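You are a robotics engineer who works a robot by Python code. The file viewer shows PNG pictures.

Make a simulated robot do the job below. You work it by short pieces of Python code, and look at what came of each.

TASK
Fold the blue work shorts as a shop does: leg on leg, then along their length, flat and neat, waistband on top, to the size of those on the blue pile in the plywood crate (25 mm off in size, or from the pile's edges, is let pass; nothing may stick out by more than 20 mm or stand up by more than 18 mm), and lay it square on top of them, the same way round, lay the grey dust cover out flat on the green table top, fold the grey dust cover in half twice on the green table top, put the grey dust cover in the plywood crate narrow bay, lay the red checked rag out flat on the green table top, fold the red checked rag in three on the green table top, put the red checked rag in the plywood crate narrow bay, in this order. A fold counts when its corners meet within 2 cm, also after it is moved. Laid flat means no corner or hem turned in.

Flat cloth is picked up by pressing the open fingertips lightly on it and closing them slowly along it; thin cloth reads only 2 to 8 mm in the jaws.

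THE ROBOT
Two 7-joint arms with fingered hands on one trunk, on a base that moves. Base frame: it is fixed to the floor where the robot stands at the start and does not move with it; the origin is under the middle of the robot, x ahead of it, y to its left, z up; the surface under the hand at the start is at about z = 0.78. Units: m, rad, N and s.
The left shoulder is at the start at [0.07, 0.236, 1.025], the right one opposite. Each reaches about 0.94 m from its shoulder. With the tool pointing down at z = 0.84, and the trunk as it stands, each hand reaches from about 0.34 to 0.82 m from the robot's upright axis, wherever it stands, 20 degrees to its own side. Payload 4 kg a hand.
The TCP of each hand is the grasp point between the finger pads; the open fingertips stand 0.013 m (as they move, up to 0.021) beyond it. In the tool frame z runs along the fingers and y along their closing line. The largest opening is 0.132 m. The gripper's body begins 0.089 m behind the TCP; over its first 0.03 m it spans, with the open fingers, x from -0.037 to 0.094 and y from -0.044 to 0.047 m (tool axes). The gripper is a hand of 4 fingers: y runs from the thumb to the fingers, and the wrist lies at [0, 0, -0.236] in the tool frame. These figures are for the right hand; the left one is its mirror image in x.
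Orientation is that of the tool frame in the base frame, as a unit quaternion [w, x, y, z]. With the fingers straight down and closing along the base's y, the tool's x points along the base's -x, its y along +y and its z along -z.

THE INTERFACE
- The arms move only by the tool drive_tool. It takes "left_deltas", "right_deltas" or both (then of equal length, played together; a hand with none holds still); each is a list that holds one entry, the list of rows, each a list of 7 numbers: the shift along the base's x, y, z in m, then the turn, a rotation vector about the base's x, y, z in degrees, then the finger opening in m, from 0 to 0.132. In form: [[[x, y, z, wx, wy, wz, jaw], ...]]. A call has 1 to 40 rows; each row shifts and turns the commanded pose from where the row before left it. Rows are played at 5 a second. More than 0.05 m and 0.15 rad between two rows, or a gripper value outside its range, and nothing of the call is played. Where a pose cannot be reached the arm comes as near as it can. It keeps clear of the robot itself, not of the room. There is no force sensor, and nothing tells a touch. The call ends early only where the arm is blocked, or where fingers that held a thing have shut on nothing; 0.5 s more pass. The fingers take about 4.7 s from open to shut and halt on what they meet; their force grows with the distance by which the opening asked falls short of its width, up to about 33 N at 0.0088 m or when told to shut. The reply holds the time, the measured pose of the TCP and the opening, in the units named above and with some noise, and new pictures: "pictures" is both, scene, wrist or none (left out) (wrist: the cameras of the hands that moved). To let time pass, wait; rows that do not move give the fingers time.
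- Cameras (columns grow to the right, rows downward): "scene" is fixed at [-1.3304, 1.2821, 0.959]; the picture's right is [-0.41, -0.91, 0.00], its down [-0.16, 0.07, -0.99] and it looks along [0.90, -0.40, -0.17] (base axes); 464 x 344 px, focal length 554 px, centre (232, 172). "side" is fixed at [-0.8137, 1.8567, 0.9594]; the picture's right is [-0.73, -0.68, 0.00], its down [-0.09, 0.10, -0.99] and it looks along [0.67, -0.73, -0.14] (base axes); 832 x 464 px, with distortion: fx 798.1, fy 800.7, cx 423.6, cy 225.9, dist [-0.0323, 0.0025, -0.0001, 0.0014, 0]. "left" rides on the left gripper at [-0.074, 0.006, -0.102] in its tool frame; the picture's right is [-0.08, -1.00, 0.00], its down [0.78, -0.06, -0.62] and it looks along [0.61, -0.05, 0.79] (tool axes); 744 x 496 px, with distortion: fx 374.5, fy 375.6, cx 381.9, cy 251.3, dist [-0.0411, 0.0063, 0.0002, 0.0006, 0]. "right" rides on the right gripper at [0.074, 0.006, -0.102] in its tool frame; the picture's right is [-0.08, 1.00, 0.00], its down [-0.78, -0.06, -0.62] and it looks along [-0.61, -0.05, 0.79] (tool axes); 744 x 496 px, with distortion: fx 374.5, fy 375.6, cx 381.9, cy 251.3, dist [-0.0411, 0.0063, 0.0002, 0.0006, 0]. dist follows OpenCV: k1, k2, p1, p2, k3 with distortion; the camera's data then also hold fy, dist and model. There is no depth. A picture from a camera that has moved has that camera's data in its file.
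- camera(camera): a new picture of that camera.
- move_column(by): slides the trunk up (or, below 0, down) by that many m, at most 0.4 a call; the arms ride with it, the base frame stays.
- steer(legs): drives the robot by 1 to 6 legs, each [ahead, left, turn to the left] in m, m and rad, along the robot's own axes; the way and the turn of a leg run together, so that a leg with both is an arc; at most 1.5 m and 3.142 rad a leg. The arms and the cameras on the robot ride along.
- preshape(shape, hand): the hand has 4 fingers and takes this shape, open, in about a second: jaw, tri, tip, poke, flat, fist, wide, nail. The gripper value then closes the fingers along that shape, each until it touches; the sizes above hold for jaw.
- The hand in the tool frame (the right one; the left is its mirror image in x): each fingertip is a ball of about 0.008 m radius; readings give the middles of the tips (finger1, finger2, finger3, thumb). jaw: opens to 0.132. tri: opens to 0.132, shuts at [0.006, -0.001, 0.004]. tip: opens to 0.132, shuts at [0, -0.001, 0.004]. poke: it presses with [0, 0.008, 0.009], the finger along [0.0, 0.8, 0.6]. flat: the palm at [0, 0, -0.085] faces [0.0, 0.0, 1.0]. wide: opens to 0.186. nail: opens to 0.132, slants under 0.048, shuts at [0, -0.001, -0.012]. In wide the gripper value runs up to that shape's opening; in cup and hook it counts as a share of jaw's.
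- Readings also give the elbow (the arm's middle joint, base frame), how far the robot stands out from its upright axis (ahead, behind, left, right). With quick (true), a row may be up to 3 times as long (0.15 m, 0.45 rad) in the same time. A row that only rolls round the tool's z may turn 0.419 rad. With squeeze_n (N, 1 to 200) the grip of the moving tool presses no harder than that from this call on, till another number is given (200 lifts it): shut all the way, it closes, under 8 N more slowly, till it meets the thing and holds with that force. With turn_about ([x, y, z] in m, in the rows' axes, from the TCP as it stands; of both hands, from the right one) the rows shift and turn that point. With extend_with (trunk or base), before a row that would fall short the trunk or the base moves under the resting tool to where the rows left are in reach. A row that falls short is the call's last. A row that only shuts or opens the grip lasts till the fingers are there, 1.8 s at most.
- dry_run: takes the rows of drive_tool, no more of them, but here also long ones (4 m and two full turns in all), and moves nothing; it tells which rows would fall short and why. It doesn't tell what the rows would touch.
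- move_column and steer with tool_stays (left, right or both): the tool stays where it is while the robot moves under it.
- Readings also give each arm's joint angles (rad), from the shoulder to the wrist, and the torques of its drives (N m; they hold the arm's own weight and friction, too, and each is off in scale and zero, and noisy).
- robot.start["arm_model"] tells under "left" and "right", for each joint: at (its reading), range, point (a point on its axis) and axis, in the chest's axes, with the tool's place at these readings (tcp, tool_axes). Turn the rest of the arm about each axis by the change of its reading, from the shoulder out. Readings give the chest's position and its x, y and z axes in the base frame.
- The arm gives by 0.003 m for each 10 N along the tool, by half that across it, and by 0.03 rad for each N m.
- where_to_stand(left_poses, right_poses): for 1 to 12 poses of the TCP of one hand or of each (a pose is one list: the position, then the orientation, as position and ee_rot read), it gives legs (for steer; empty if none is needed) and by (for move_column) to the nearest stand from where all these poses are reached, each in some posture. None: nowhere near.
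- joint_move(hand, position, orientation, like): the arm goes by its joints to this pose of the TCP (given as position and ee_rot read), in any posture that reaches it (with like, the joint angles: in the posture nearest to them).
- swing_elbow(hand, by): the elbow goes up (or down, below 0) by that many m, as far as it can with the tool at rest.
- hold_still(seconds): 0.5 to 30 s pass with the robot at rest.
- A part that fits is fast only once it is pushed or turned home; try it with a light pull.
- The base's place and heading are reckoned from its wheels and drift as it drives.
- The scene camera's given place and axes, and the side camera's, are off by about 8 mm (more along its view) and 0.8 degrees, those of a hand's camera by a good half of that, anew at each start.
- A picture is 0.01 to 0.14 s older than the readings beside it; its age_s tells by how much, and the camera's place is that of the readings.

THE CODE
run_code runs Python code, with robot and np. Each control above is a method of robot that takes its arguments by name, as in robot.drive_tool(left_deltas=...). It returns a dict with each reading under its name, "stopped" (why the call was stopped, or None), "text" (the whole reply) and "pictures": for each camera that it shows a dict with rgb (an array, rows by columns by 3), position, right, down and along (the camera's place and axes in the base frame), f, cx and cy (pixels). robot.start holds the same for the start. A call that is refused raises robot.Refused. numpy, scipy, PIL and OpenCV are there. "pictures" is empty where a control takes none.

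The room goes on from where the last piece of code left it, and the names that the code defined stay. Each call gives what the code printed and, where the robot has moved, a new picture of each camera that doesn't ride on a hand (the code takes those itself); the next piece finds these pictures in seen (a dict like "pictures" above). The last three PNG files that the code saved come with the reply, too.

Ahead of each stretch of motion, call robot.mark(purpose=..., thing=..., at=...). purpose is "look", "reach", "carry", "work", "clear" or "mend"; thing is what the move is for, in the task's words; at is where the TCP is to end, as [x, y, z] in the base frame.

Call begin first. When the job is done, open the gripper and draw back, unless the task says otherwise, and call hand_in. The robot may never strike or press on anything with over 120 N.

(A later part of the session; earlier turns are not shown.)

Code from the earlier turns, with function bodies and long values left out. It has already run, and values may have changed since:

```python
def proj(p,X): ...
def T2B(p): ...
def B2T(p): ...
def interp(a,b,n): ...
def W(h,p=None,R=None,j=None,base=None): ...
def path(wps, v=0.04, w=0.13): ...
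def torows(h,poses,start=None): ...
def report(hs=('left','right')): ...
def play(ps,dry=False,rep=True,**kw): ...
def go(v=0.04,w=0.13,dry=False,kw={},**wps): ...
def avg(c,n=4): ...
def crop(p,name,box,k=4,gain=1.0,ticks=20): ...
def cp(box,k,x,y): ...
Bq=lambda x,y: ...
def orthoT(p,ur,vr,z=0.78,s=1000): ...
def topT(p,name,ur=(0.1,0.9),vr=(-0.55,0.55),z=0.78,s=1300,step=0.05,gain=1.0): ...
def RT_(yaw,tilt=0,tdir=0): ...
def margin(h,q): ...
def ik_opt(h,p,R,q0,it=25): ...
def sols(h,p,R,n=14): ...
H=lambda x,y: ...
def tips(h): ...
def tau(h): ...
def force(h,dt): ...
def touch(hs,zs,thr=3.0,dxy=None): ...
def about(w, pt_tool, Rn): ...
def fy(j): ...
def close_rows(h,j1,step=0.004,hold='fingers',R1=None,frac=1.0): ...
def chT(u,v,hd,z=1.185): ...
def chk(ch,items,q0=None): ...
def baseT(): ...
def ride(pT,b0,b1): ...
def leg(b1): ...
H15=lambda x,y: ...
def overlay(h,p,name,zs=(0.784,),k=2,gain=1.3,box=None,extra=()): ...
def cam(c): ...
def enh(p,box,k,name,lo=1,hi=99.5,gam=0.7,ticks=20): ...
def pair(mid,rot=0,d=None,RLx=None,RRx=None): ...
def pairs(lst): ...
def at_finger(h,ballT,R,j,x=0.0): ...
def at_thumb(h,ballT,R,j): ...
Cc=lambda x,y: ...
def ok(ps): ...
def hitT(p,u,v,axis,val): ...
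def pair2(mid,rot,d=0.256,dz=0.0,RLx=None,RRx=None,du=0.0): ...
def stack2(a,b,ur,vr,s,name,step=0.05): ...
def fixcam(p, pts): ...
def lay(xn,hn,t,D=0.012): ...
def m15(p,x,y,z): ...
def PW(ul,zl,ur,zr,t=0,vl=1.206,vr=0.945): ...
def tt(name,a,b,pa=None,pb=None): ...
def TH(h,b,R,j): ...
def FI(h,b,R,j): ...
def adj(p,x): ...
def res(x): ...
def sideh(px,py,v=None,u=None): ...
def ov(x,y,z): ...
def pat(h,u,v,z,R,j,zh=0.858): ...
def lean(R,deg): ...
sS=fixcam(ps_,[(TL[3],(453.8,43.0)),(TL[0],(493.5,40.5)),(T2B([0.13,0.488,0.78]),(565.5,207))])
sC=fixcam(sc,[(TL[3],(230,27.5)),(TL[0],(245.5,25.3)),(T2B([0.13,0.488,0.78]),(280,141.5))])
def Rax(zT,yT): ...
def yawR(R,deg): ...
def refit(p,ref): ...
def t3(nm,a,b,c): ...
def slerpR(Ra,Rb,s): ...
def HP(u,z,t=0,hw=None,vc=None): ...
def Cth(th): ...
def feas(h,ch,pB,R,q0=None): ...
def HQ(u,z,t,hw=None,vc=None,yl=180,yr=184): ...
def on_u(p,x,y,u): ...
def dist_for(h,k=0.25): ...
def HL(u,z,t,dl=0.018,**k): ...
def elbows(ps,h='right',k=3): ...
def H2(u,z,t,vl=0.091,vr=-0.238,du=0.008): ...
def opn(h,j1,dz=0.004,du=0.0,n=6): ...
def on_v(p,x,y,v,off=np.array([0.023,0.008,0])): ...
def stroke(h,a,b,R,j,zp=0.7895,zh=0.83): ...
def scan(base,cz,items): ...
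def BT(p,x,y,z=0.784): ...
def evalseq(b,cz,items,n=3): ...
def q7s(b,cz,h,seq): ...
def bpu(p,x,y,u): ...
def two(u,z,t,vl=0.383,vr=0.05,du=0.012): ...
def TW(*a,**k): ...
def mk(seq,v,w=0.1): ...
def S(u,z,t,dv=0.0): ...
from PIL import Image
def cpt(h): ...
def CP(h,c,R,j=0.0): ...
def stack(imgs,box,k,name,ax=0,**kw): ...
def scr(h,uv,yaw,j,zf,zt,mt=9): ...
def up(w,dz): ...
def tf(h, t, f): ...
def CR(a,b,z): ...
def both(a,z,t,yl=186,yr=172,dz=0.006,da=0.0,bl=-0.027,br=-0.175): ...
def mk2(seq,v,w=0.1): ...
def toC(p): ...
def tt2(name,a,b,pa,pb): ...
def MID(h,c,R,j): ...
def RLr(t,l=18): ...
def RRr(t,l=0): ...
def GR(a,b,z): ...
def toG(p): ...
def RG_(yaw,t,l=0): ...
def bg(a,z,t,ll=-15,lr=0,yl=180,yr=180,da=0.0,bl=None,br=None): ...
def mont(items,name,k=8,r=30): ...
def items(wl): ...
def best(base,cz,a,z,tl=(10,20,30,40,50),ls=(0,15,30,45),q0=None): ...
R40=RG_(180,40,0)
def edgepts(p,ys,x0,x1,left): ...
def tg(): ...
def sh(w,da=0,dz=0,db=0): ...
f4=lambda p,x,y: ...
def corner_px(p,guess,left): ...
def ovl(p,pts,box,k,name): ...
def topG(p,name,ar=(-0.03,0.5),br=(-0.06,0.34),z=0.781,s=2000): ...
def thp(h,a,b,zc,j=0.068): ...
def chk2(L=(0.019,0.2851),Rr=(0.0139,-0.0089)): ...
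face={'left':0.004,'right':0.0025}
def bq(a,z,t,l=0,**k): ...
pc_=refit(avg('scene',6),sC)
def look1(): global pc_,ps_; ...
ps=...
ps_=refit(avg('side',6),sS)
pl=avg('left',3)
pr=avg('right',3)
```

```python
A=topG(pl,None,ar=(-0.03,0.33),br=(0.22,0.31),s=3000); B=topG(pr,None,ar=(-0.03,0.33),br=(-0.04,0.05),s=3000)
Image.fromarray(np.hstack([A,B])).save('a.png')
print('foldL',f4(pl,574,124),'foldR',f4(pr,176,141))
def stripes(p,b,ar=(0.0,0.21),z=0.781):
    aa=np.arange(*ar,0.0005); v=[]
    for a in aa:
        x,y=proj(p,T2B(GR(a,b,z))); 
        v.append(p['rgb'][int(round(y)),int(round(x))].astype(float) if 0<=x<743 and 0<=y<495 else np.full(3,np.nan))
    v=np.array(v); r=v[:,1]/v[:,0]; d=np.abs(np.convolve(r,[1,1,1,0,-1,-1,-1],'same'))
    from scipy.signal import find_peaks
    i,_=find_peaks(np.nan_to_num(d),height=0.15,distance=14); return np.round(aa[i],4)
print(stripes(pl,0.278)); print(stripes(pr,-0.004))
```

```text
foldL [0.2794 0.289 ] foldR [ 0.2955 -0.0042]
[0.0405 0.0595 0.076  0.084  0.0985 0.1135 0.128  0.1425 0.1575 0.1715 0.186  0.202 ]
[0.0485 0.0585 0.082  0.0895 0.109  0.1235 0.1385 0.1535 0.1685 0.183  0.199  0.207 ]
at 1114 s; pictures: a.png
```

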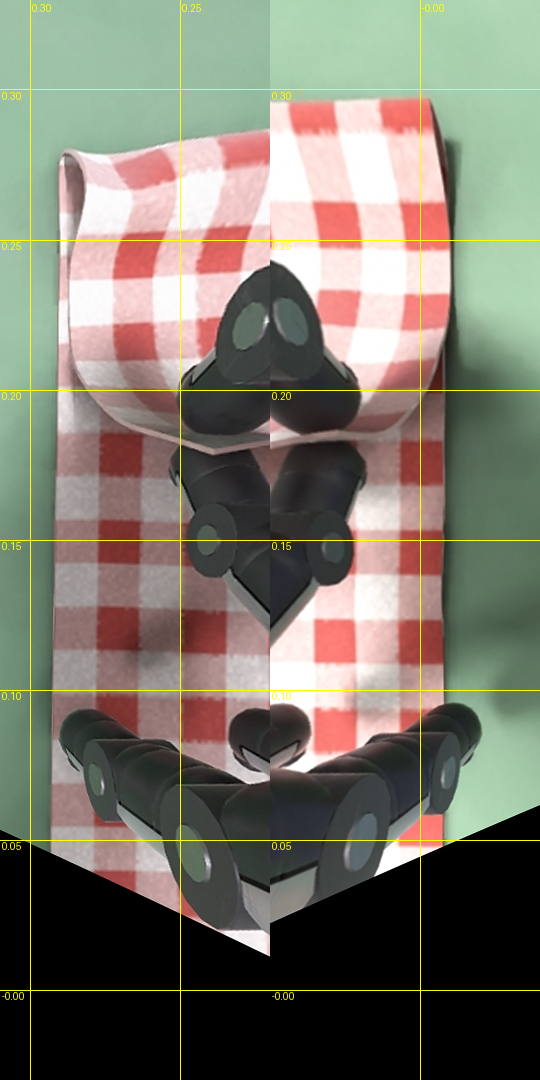

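```python
pl=avg('left',6); pr=avg('right',6)
enh(pl,(330,100,600,260),5,'a.png',gam=0.8); enh(pr,(160,100,430,260),5,'b.png',gam=0.8)
mont([(pl,(450,435)),(pr,(340,432))],'c.png',k=8,r=35)
```

```text
at 1114 s; pictures: a.png, b.png, c.png
```

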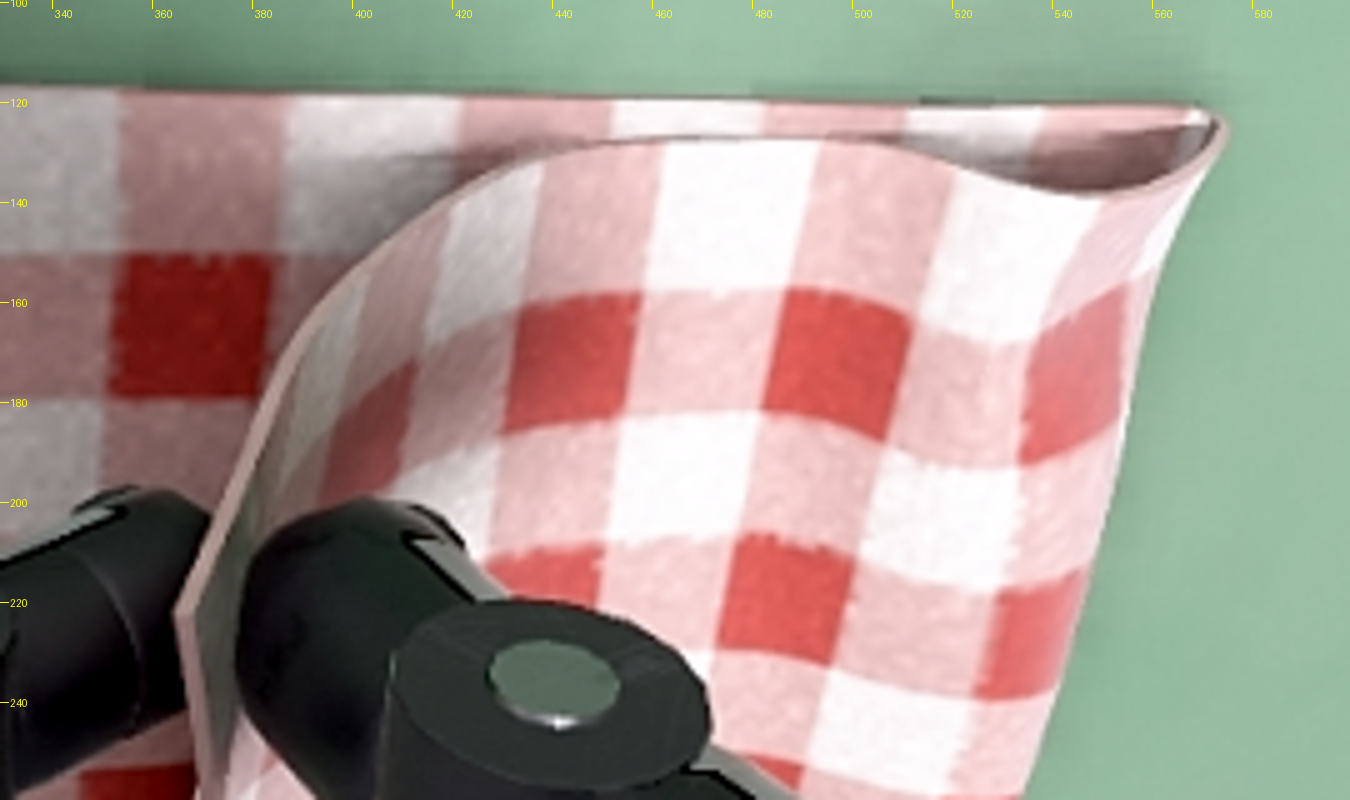

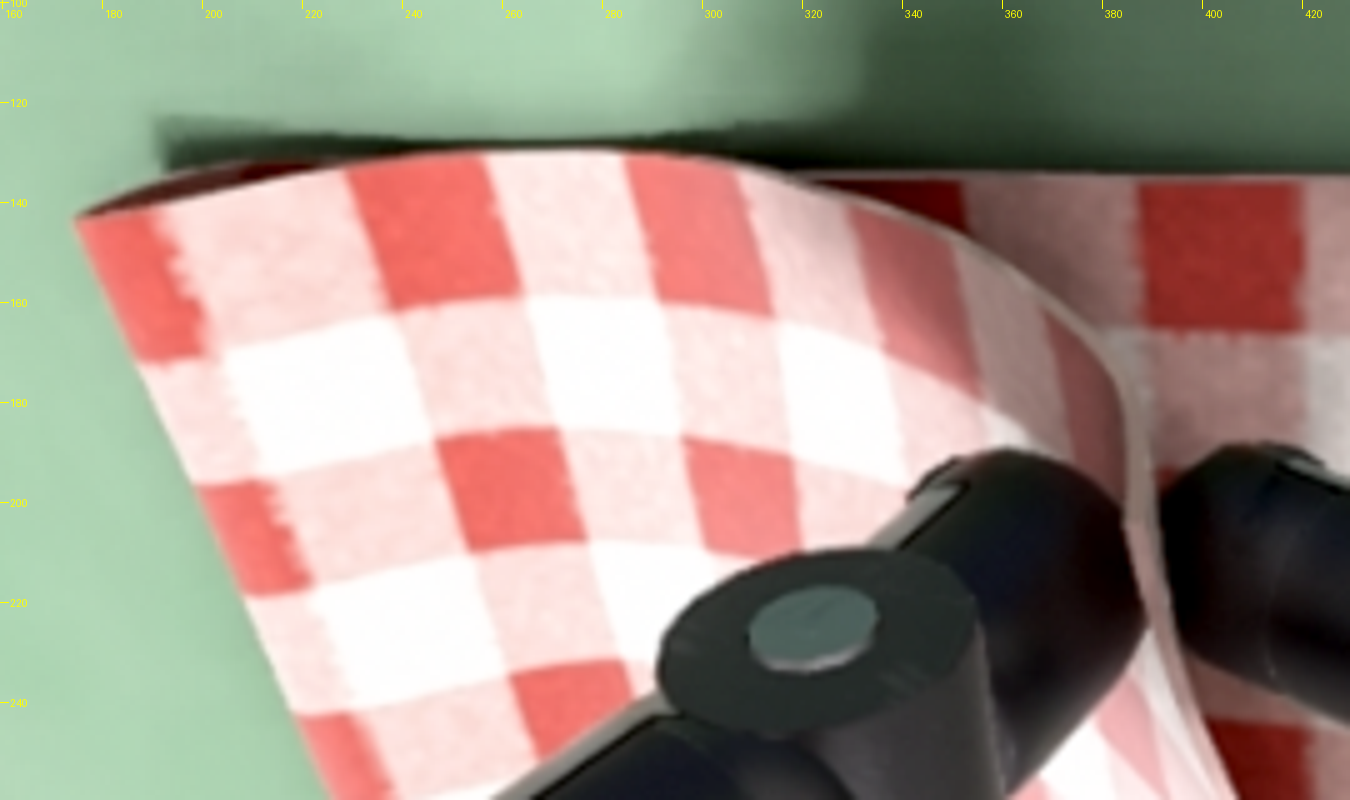

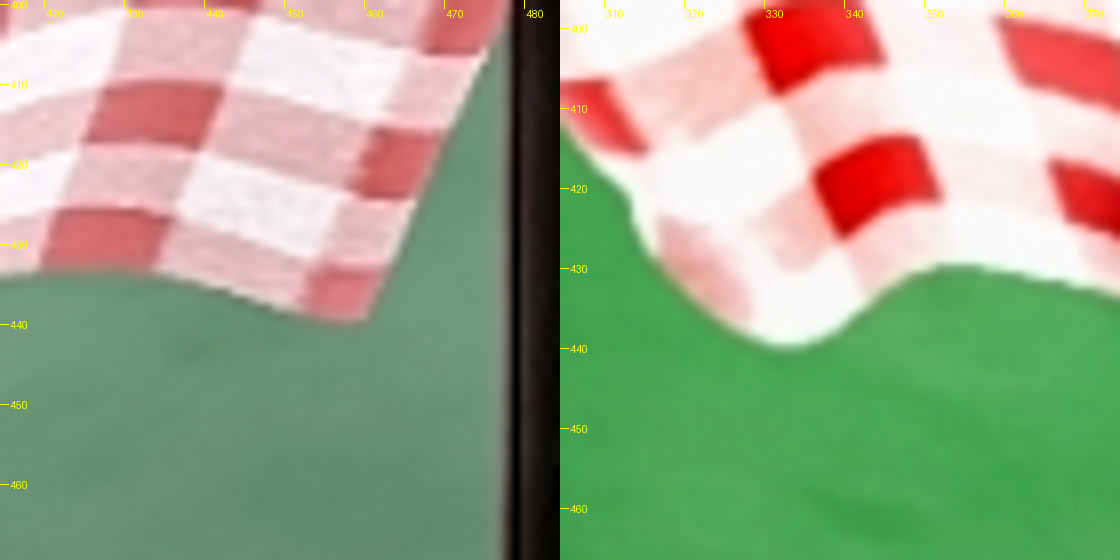

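```python
robot.mark(purpose='mend',thing='red checked rag',at=list(map(float,T2B(GR(0.158,0.272,0.802)))))
BL,BR=0.276,0.005
seq=[bq(0.21,0.878,20,0,da=-0.008),bq(0.262,0.903,28,0,da=-0.01),bq(0.29,0.875,28,0,da=-0.008),bq(0.27,0.838,21,0,da=-0.007),bq(0.225,0.815,12,0,da=-0.007),bq(0.185,0.805,6,0,da=-0.007)]
ps=mk2(seq,[0.014,0.014,0.011,0.011,0.010,0.008]); print(ok(ps),elbows(ps).min())
play(ps,rep=False); tg()
ps_=refit(avg('side',6),sS); enh(ps_,(480,120,670,220),6,'c.png',gam=1.0)
pl=avg('left',3); pr=avg('right',3)
enh(pl,(300,100,660,300),4,'a.png',gam=0.8); enh(pr,(100,100,460,300),4,'b.png',gam=0.8)
```

```text
every row is in reach
left fingertips at the last pose, as now bent (base frame): [[0.175, 0.278, 0.801], [0.249, 0.266, 0.805], [0.181, 0.233, 0.802], [0.264, 0.268, 0.81]]
right fingertips at the last pose, as now bent (base frame): [[0.214, -0.034, 0.8], [0.279, -0.002, 0.805], [0.209, 0.011, 0.8], [0.295, 0.0, 0.808]]
True -0.223
left [[0.178, 0.275, 0.8053], [0.194, 0.274, 0.8103]] 0.0 [ 0.0007 -0.0096  0.0038]
right [[0.169, 0.005, 0.8056], [0.186, 0.005, 0.8079]] 0.0 [ 0.0001 -0.0073  0.0055]
at 1120 s; pictures: scene, side, c.png, a.png, b.png
```

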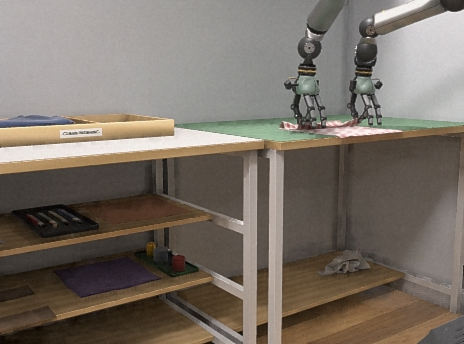

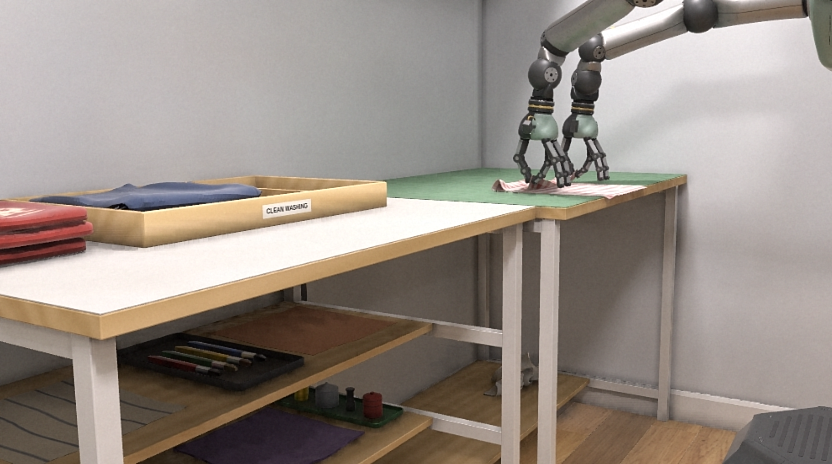

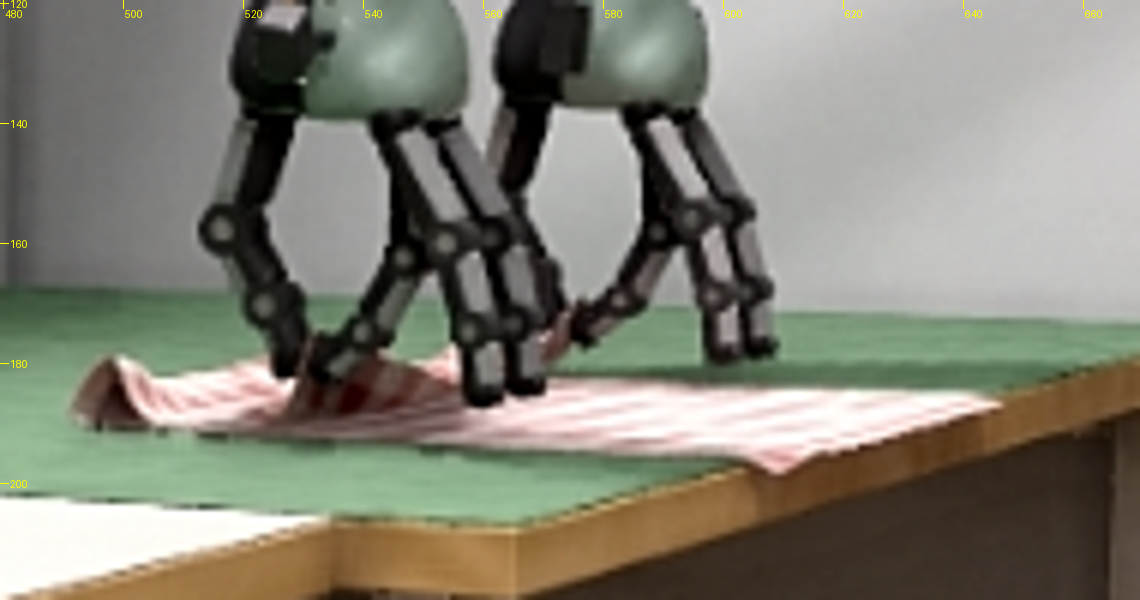

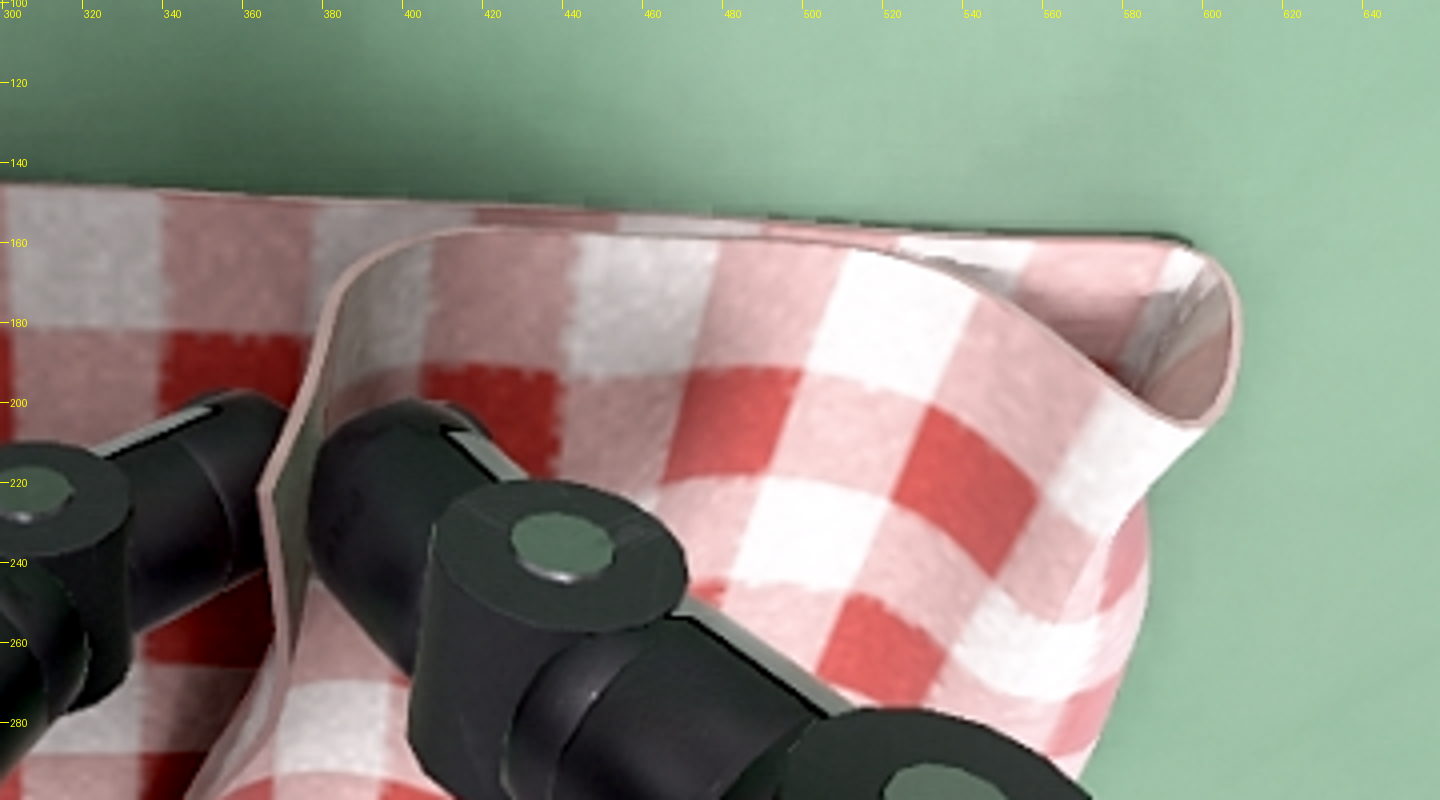

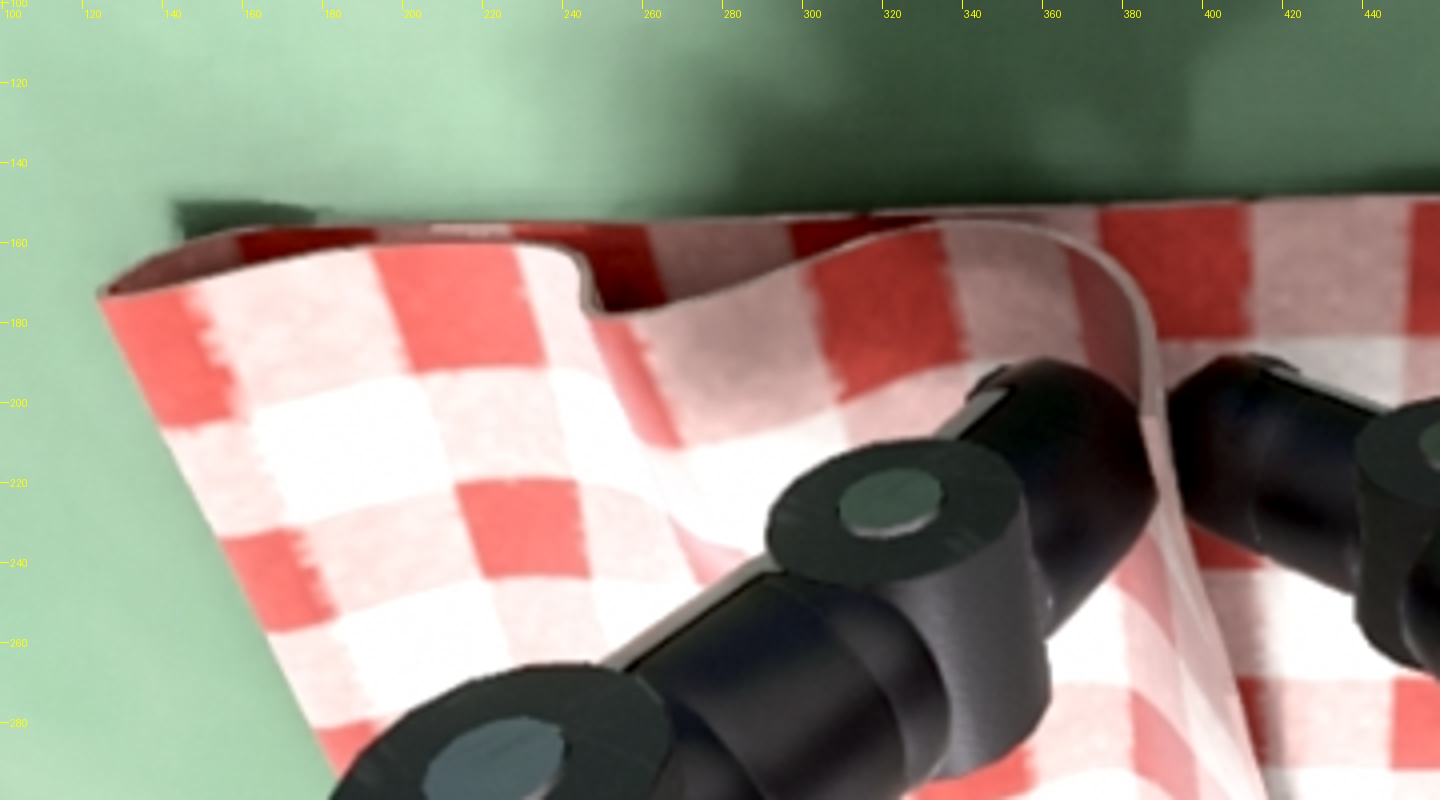

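```python
robot.mark(purpose='work',thing='red checked rag',at=list(map(float,T2B(GR(0.169,0.276,0.802)))))
ps=mk2([bq(0.170,0.802,4,0,da=-0.003,bl=0.2775,br=0.0045)],[0.004])
play(ps,rep=False); tg()
ps_=refit(avg('side',6),sS); enh(ps_,(480,120,670,220),6,'c.png',gam=1.0)
pl=avg('left',3); pr=avg('right',3)
enh(pl,(300,100,660,300),4,'a.png',gam=0.8); enh(pr,(90,100,450,300),4,'b.png',gam=0.8)
```

```text
left [[0.163, 0.277, 0.8028], [0.179, 0.276, 0.8073]] 0.0 [ 0.0007 -0.0096  0.0038]
right [[0.159, 0.005, 0.8027], [0.175, 0.005, 0.8044]] 0.0 [ 0.0001 -0.0073  0.0055]
at 1121 s; pictures: scene, side, c.png, a.png, b.png
```

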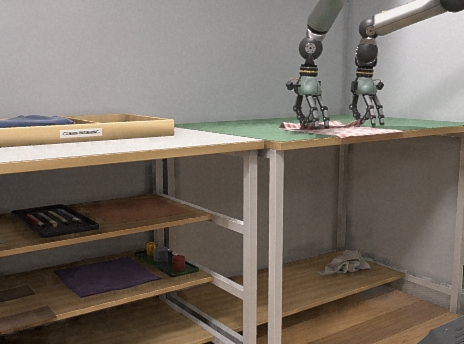

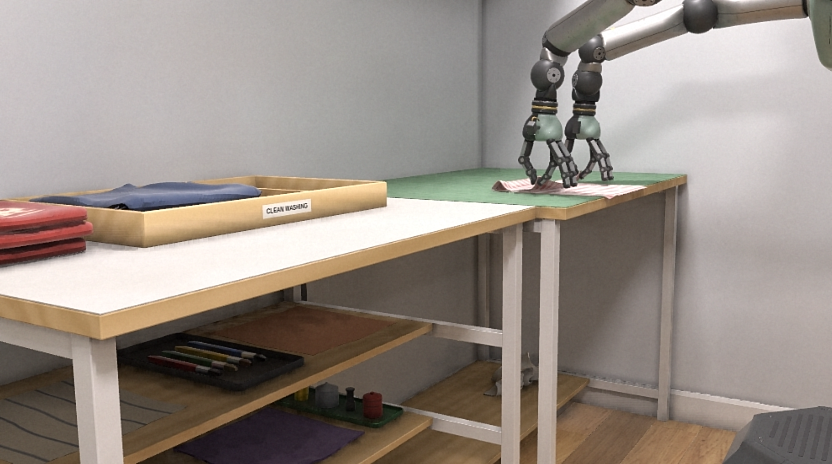

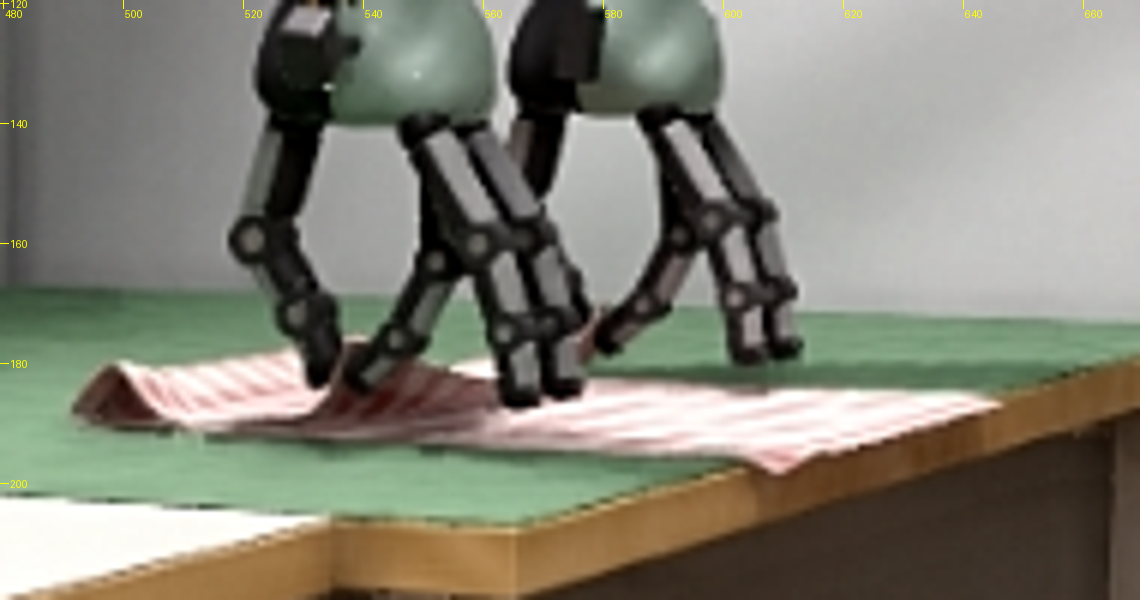

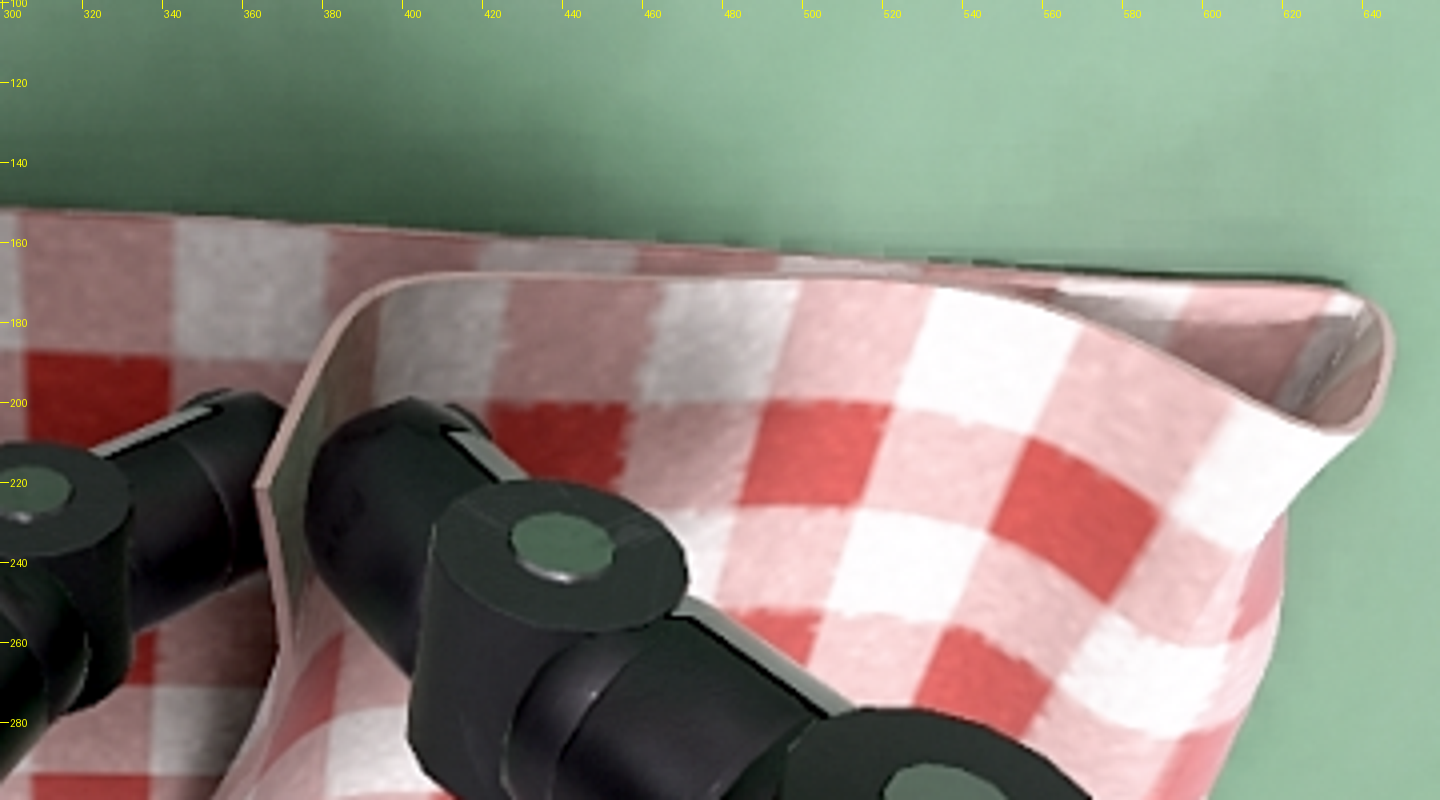

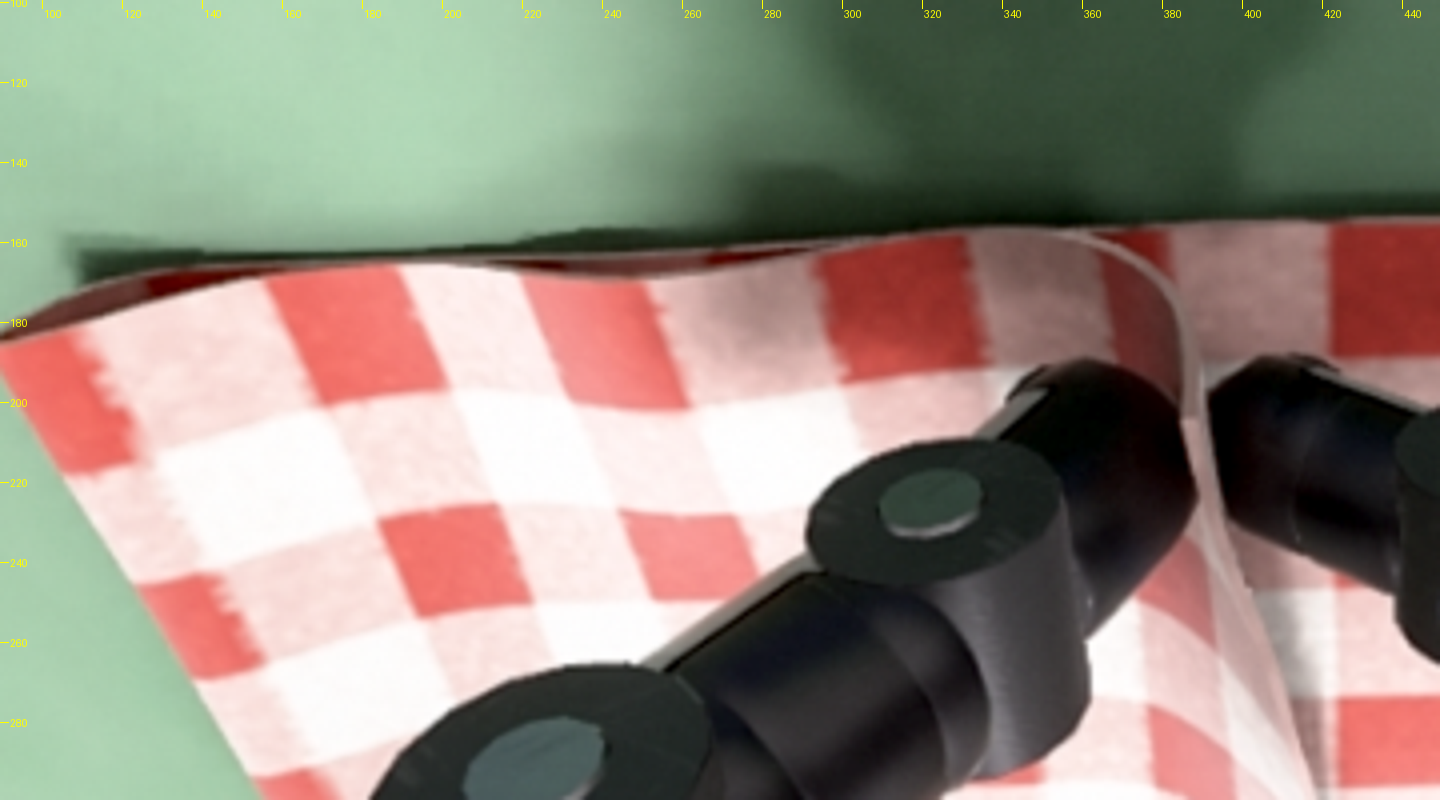

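```python
ps=mk2([bq(0.162,0.802,4,0,da=0.0035,bl=0.279,br=0.006)],[0.003])
play(ps,rep=False)
robot.mark(purpose='clear',thing='red checked rag',at=list(map(float,T2B(GR(0.15,0.278,0.85)))))
ps={}
for h in ('left','right'):
    rows=close_rows(h,0.045,0.005,hold='thumb'); n=len(rows)
    ps[h]=[sh(w,0,0.014*max(0,(i+1-2))/(n-2)) for i,w in enumerate(rows)]
    ps[h]+=[sh(ps[h][-1][:2]+(0.05,),-0.003,0.010),sh(ps[h][-1][:2]+(0.055,),-0.008,0.024)]
play(ps,rep=False); tg()
ps_=refit(avg('side',6),sS); enh(ps_,(480,120,670,220),6,'a.png',gam=1.0)
pl=avg('left',3); pr=avg('right',3)
Image.fromarray(np.concatenate([pl['rgb'],pr['rgb']],1)).save('c.png')
```

```text
left [[0.099, 0.278, 0.839], [0.162, 0.279, 0.8451]] 0.0452 [-0.0008 -0.0323  0.0043]
right [[0.101, 0.006, 0.8383], [0.169, 0.006, 0.8444]] 0.0495 [-0.0002 -0.0346  0.0039]
at 1125 s; pictures: scene, side, a.png, c.png
```

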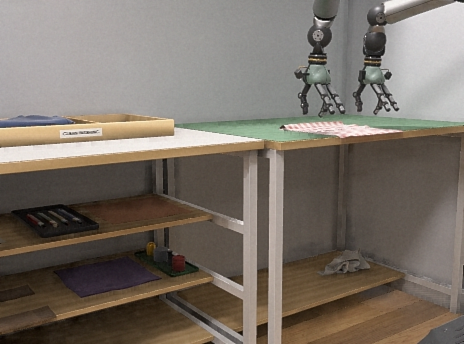

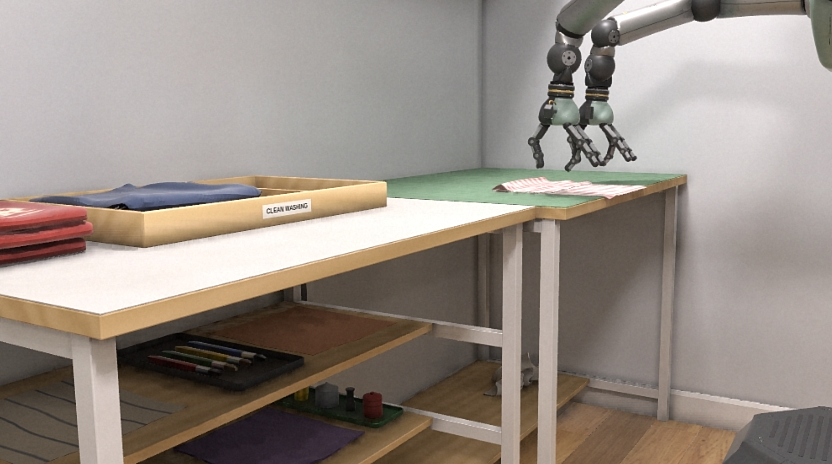

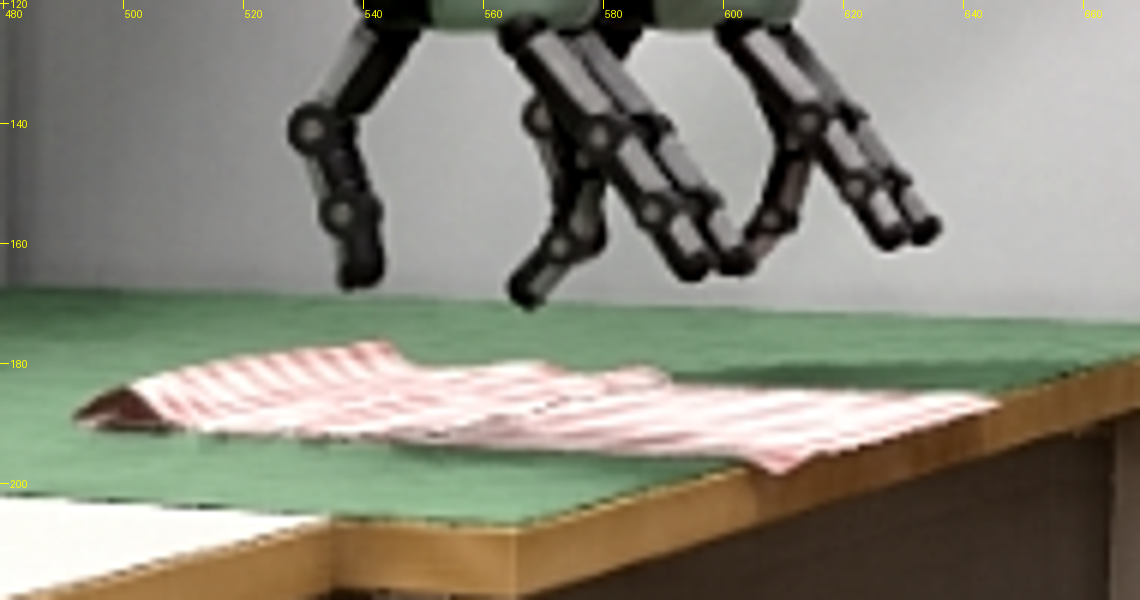

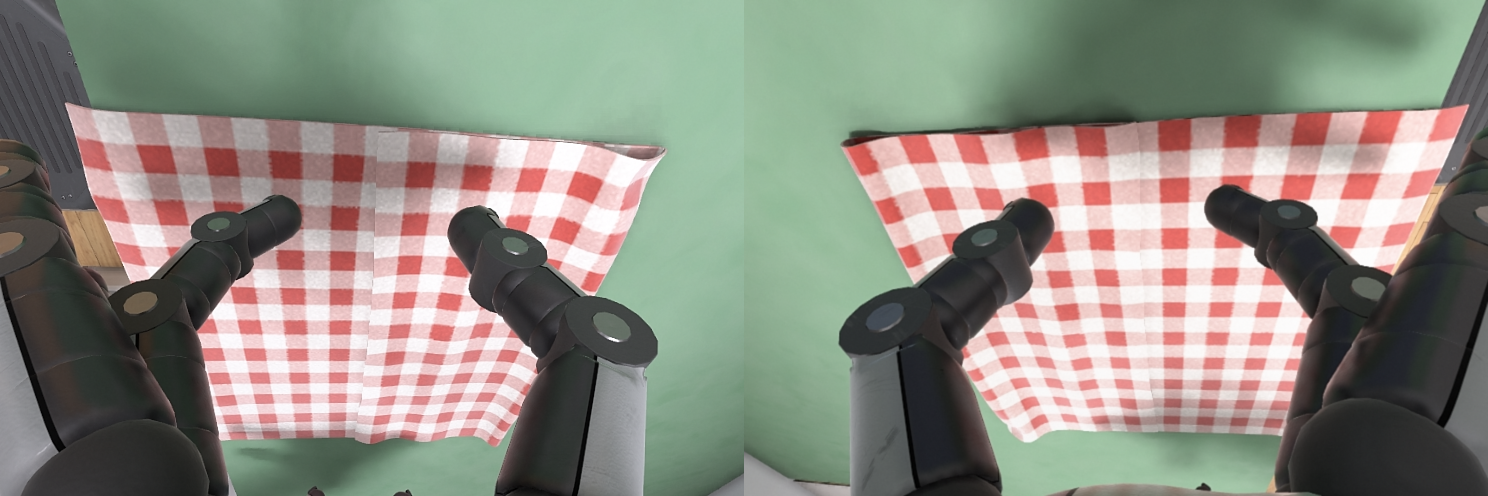

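```python
pl=avg('left',5); pr=avg('right',5)
A=topG(pl,None,ar=(-0.03,0.33),br=(0.15,0.31),s=3000); B=topG(pr,None,ar=(-0.03,0.33),br=(-0.03,0.13),s=3000)
Image.fromarray(np.hstack([A,B])).save('a.png')
mont([(pl,(90,110)),(pr,(700,110))],'b.png',k=8,r=40)
print('NL',f4(pl,65.5,102),'edge',f4(pl,91,107),'NR',f4(pr,725,104),'edge',f4(pr,698,107))
```

```text
NL [0.0007 0.2974] edge [0.0105 0.2956] NR [-0.0084 -0.0083] edge [ 0.0023 -0.0074]
at 1125 s; pictures: a.png, b.png
```

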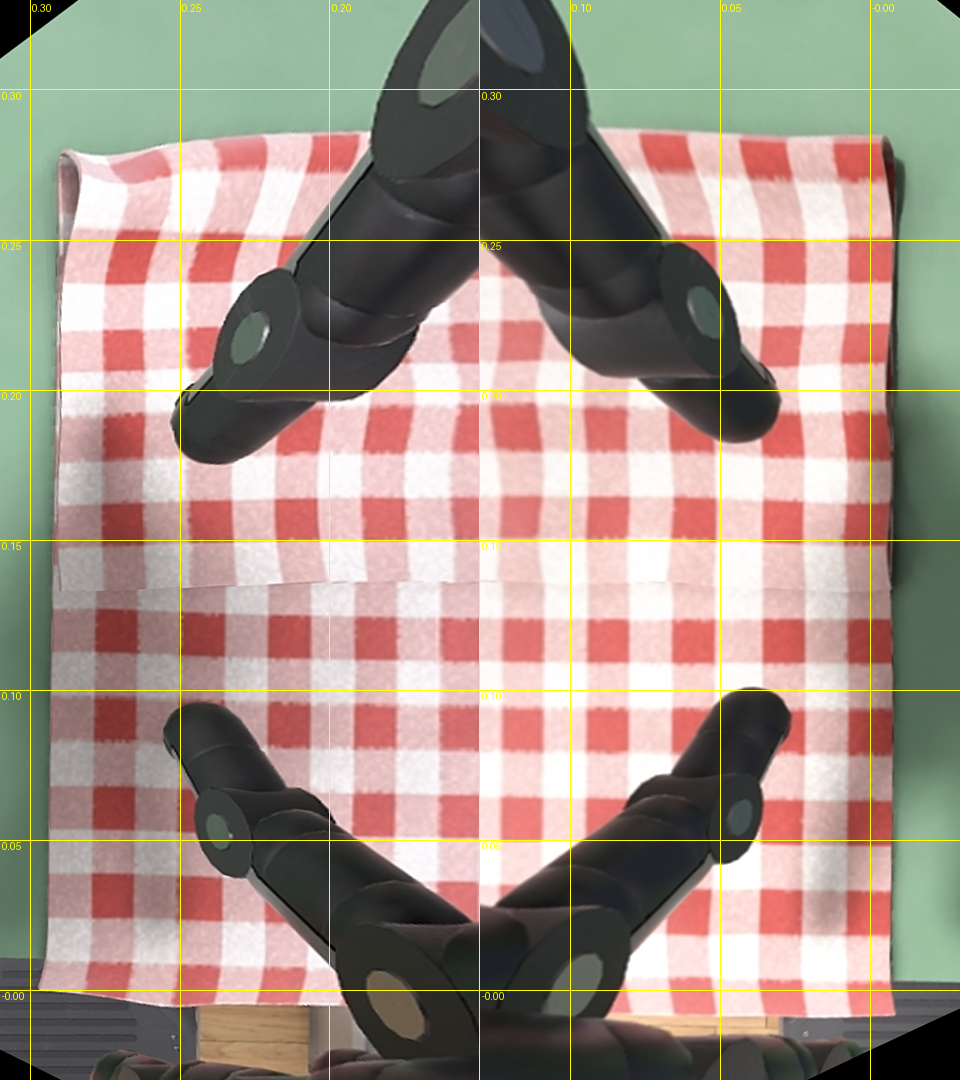

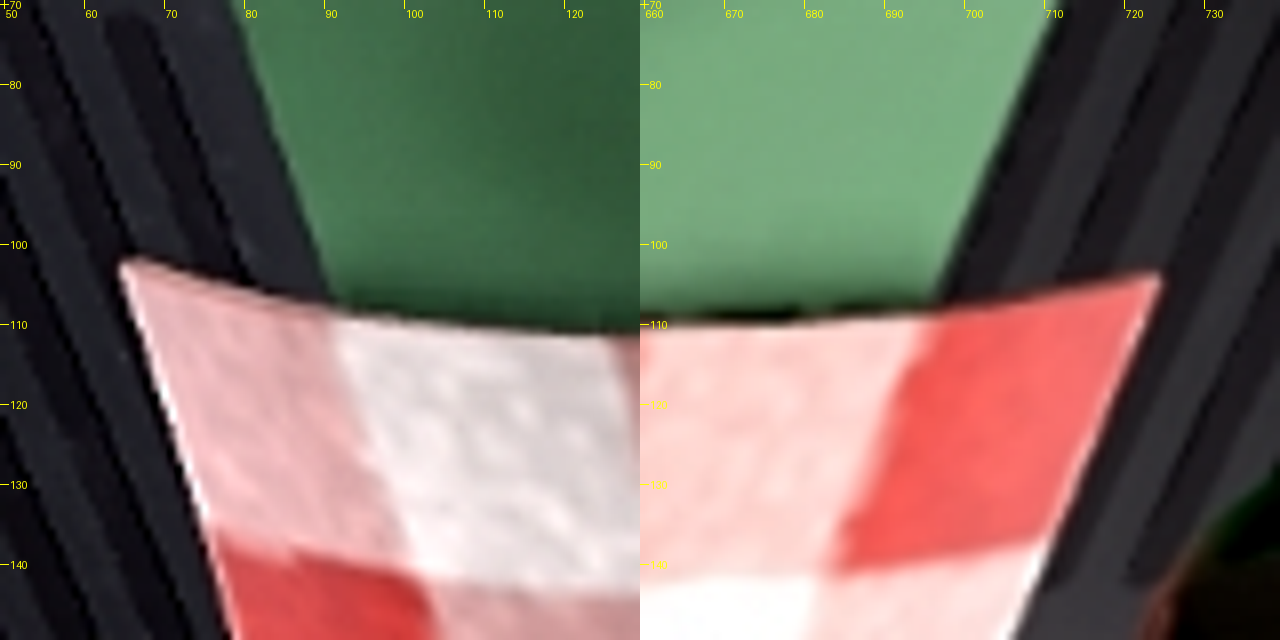

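```python
robot.mark(purpose='reach',thing='red checked rag',at=list(map(float,T2B(GR(0.005,0.277,0.793)))))
bp_={'left':0.277,'right':0.008}
e={h:[TH(h,GR(0.095,bp_[h],0.855),RG_(180,19,0),0.058),TH(h,GR(0.025,bp_[h],0.838),RG_(180,38,0),0.058),FI(h,GR(-0.032,bp_[h],0.762),R40,0.058),FI(h,GR(-0.022,bp_[h],0.753),R40,0.058),FI(h,GR(face[h]-0.011,bp_[h],0.753),R40,0.058)] for h in face}
ps=path(e,v=[0.025,0.025,0.012,0.007,0.006],w=0.11)
print([(toG(B2T(p+R@np.array([0,0.10,-0.008])))[[0,2]].tolist(),toG(B2T(p+R@np.array([0,fy(j),0.005])))[[0,2]].tolist()) for p,R,j in ps['left']])
print(ok(ps),elbows(ps).min())
```

```text
[([0.011, 0.839], [0.077, 0.835]), ([-0.006, 0.833], [0.059, 0.833]), ([-0.024, 0.827], [0.042, 0.831]), ([-0.04, 0.821], [0.024, 0.829]), ([-0.054, 0.805], [0.009, 0.819]), ([-0.067, 0.79], [-0.005, 0.809]), ([-0.08, 0.776], [-0.019, 0.8]), ([-0.092, 0.761], [-0.034, 0.79]), ([-0.091, 0.751], [-0.033, 0.781]), ([-0.09, 0.741], [-0.033, 0.771]), ([-0.089, 0.731], [-0.032, 0.762]), ([-0.084, 0.727], [-0.027, 0.758]), ([-0.079, 0.722], [-0.022, 0.753]), ([-0.074, 0.722], [-0.017, 0.753]), ([-0.069, 0.722], [-0.012, 0.753]), ([-0.064, 0.722], [-0.007, 0.753])]
every row is in reach
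left fingertips at the last pose, as now bent (base frame): [[0.003, 0.255, 0.725], [0.069, 0.241, 0.756], [0.009, 0.209, 0.725], [0.12, 0.248, 0.801]]
right fingertips at the last pose, as now bent (base frame): [[0.043, -0.056, 0.724], [0.102, -0.025, 0.755], [0.038, -0.011, 0.725], [0.156, -0.017, 0.801]]
True -0.348
at 1125 s; pictures: scene, side
```

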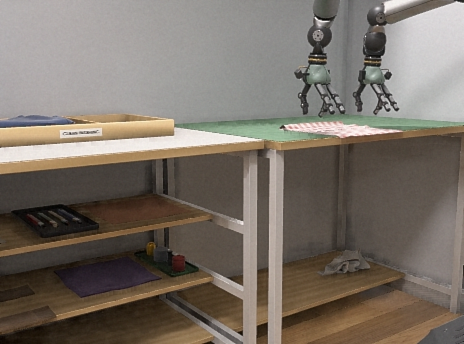

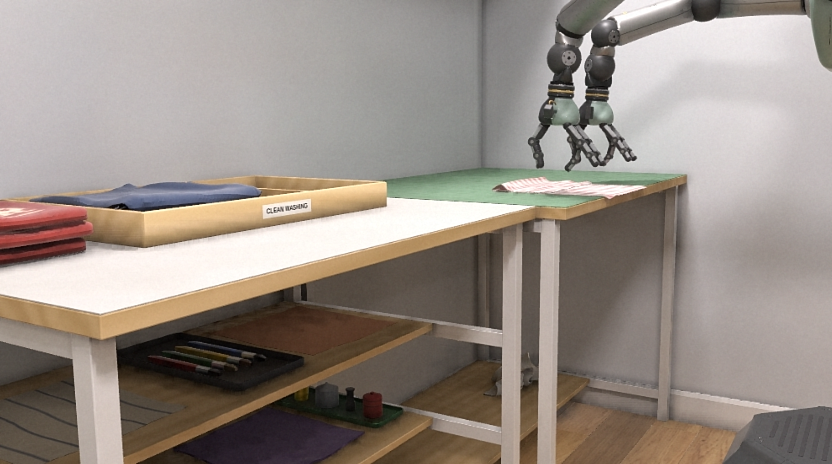

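```python
play(ps,rep=False); tg()
pl=avg('left',3); pr=avg('right',3)
mont([(pl,(330,190)),(pr,(430,190))],'a.png',k=4,r=90)
for p,xs in ((pl,(320,380)),(pr,(380,440))):
    left=p is pl; ee=edgepts(p,(60,110,160),xs[0],xs[1],left); print([f4(p,x,y) for x,y in ee])
```

```text
left [[-0.009, 0.277, 0.7541], [0.05, 0.277, 0.8028]] 0.0571 [-0.0005 -0.0384  0.0048]
right [[-0.01, 0.007, 0.7545], [0.045, 0.007, 0.8032]] 0.0571 [ 0.0001 -0.0376  0.0033]
[array([0.0043, 0.3306]), array([0.0041, 0.3191]), array([0.0042, 0.3057])]
[array([ 0.0018, -0.044 ]), array([ 0.0018, -0.0321]), array([ 0.0017, -0.0184])]
at 1129 s; pictures: scene, side, a.png
```

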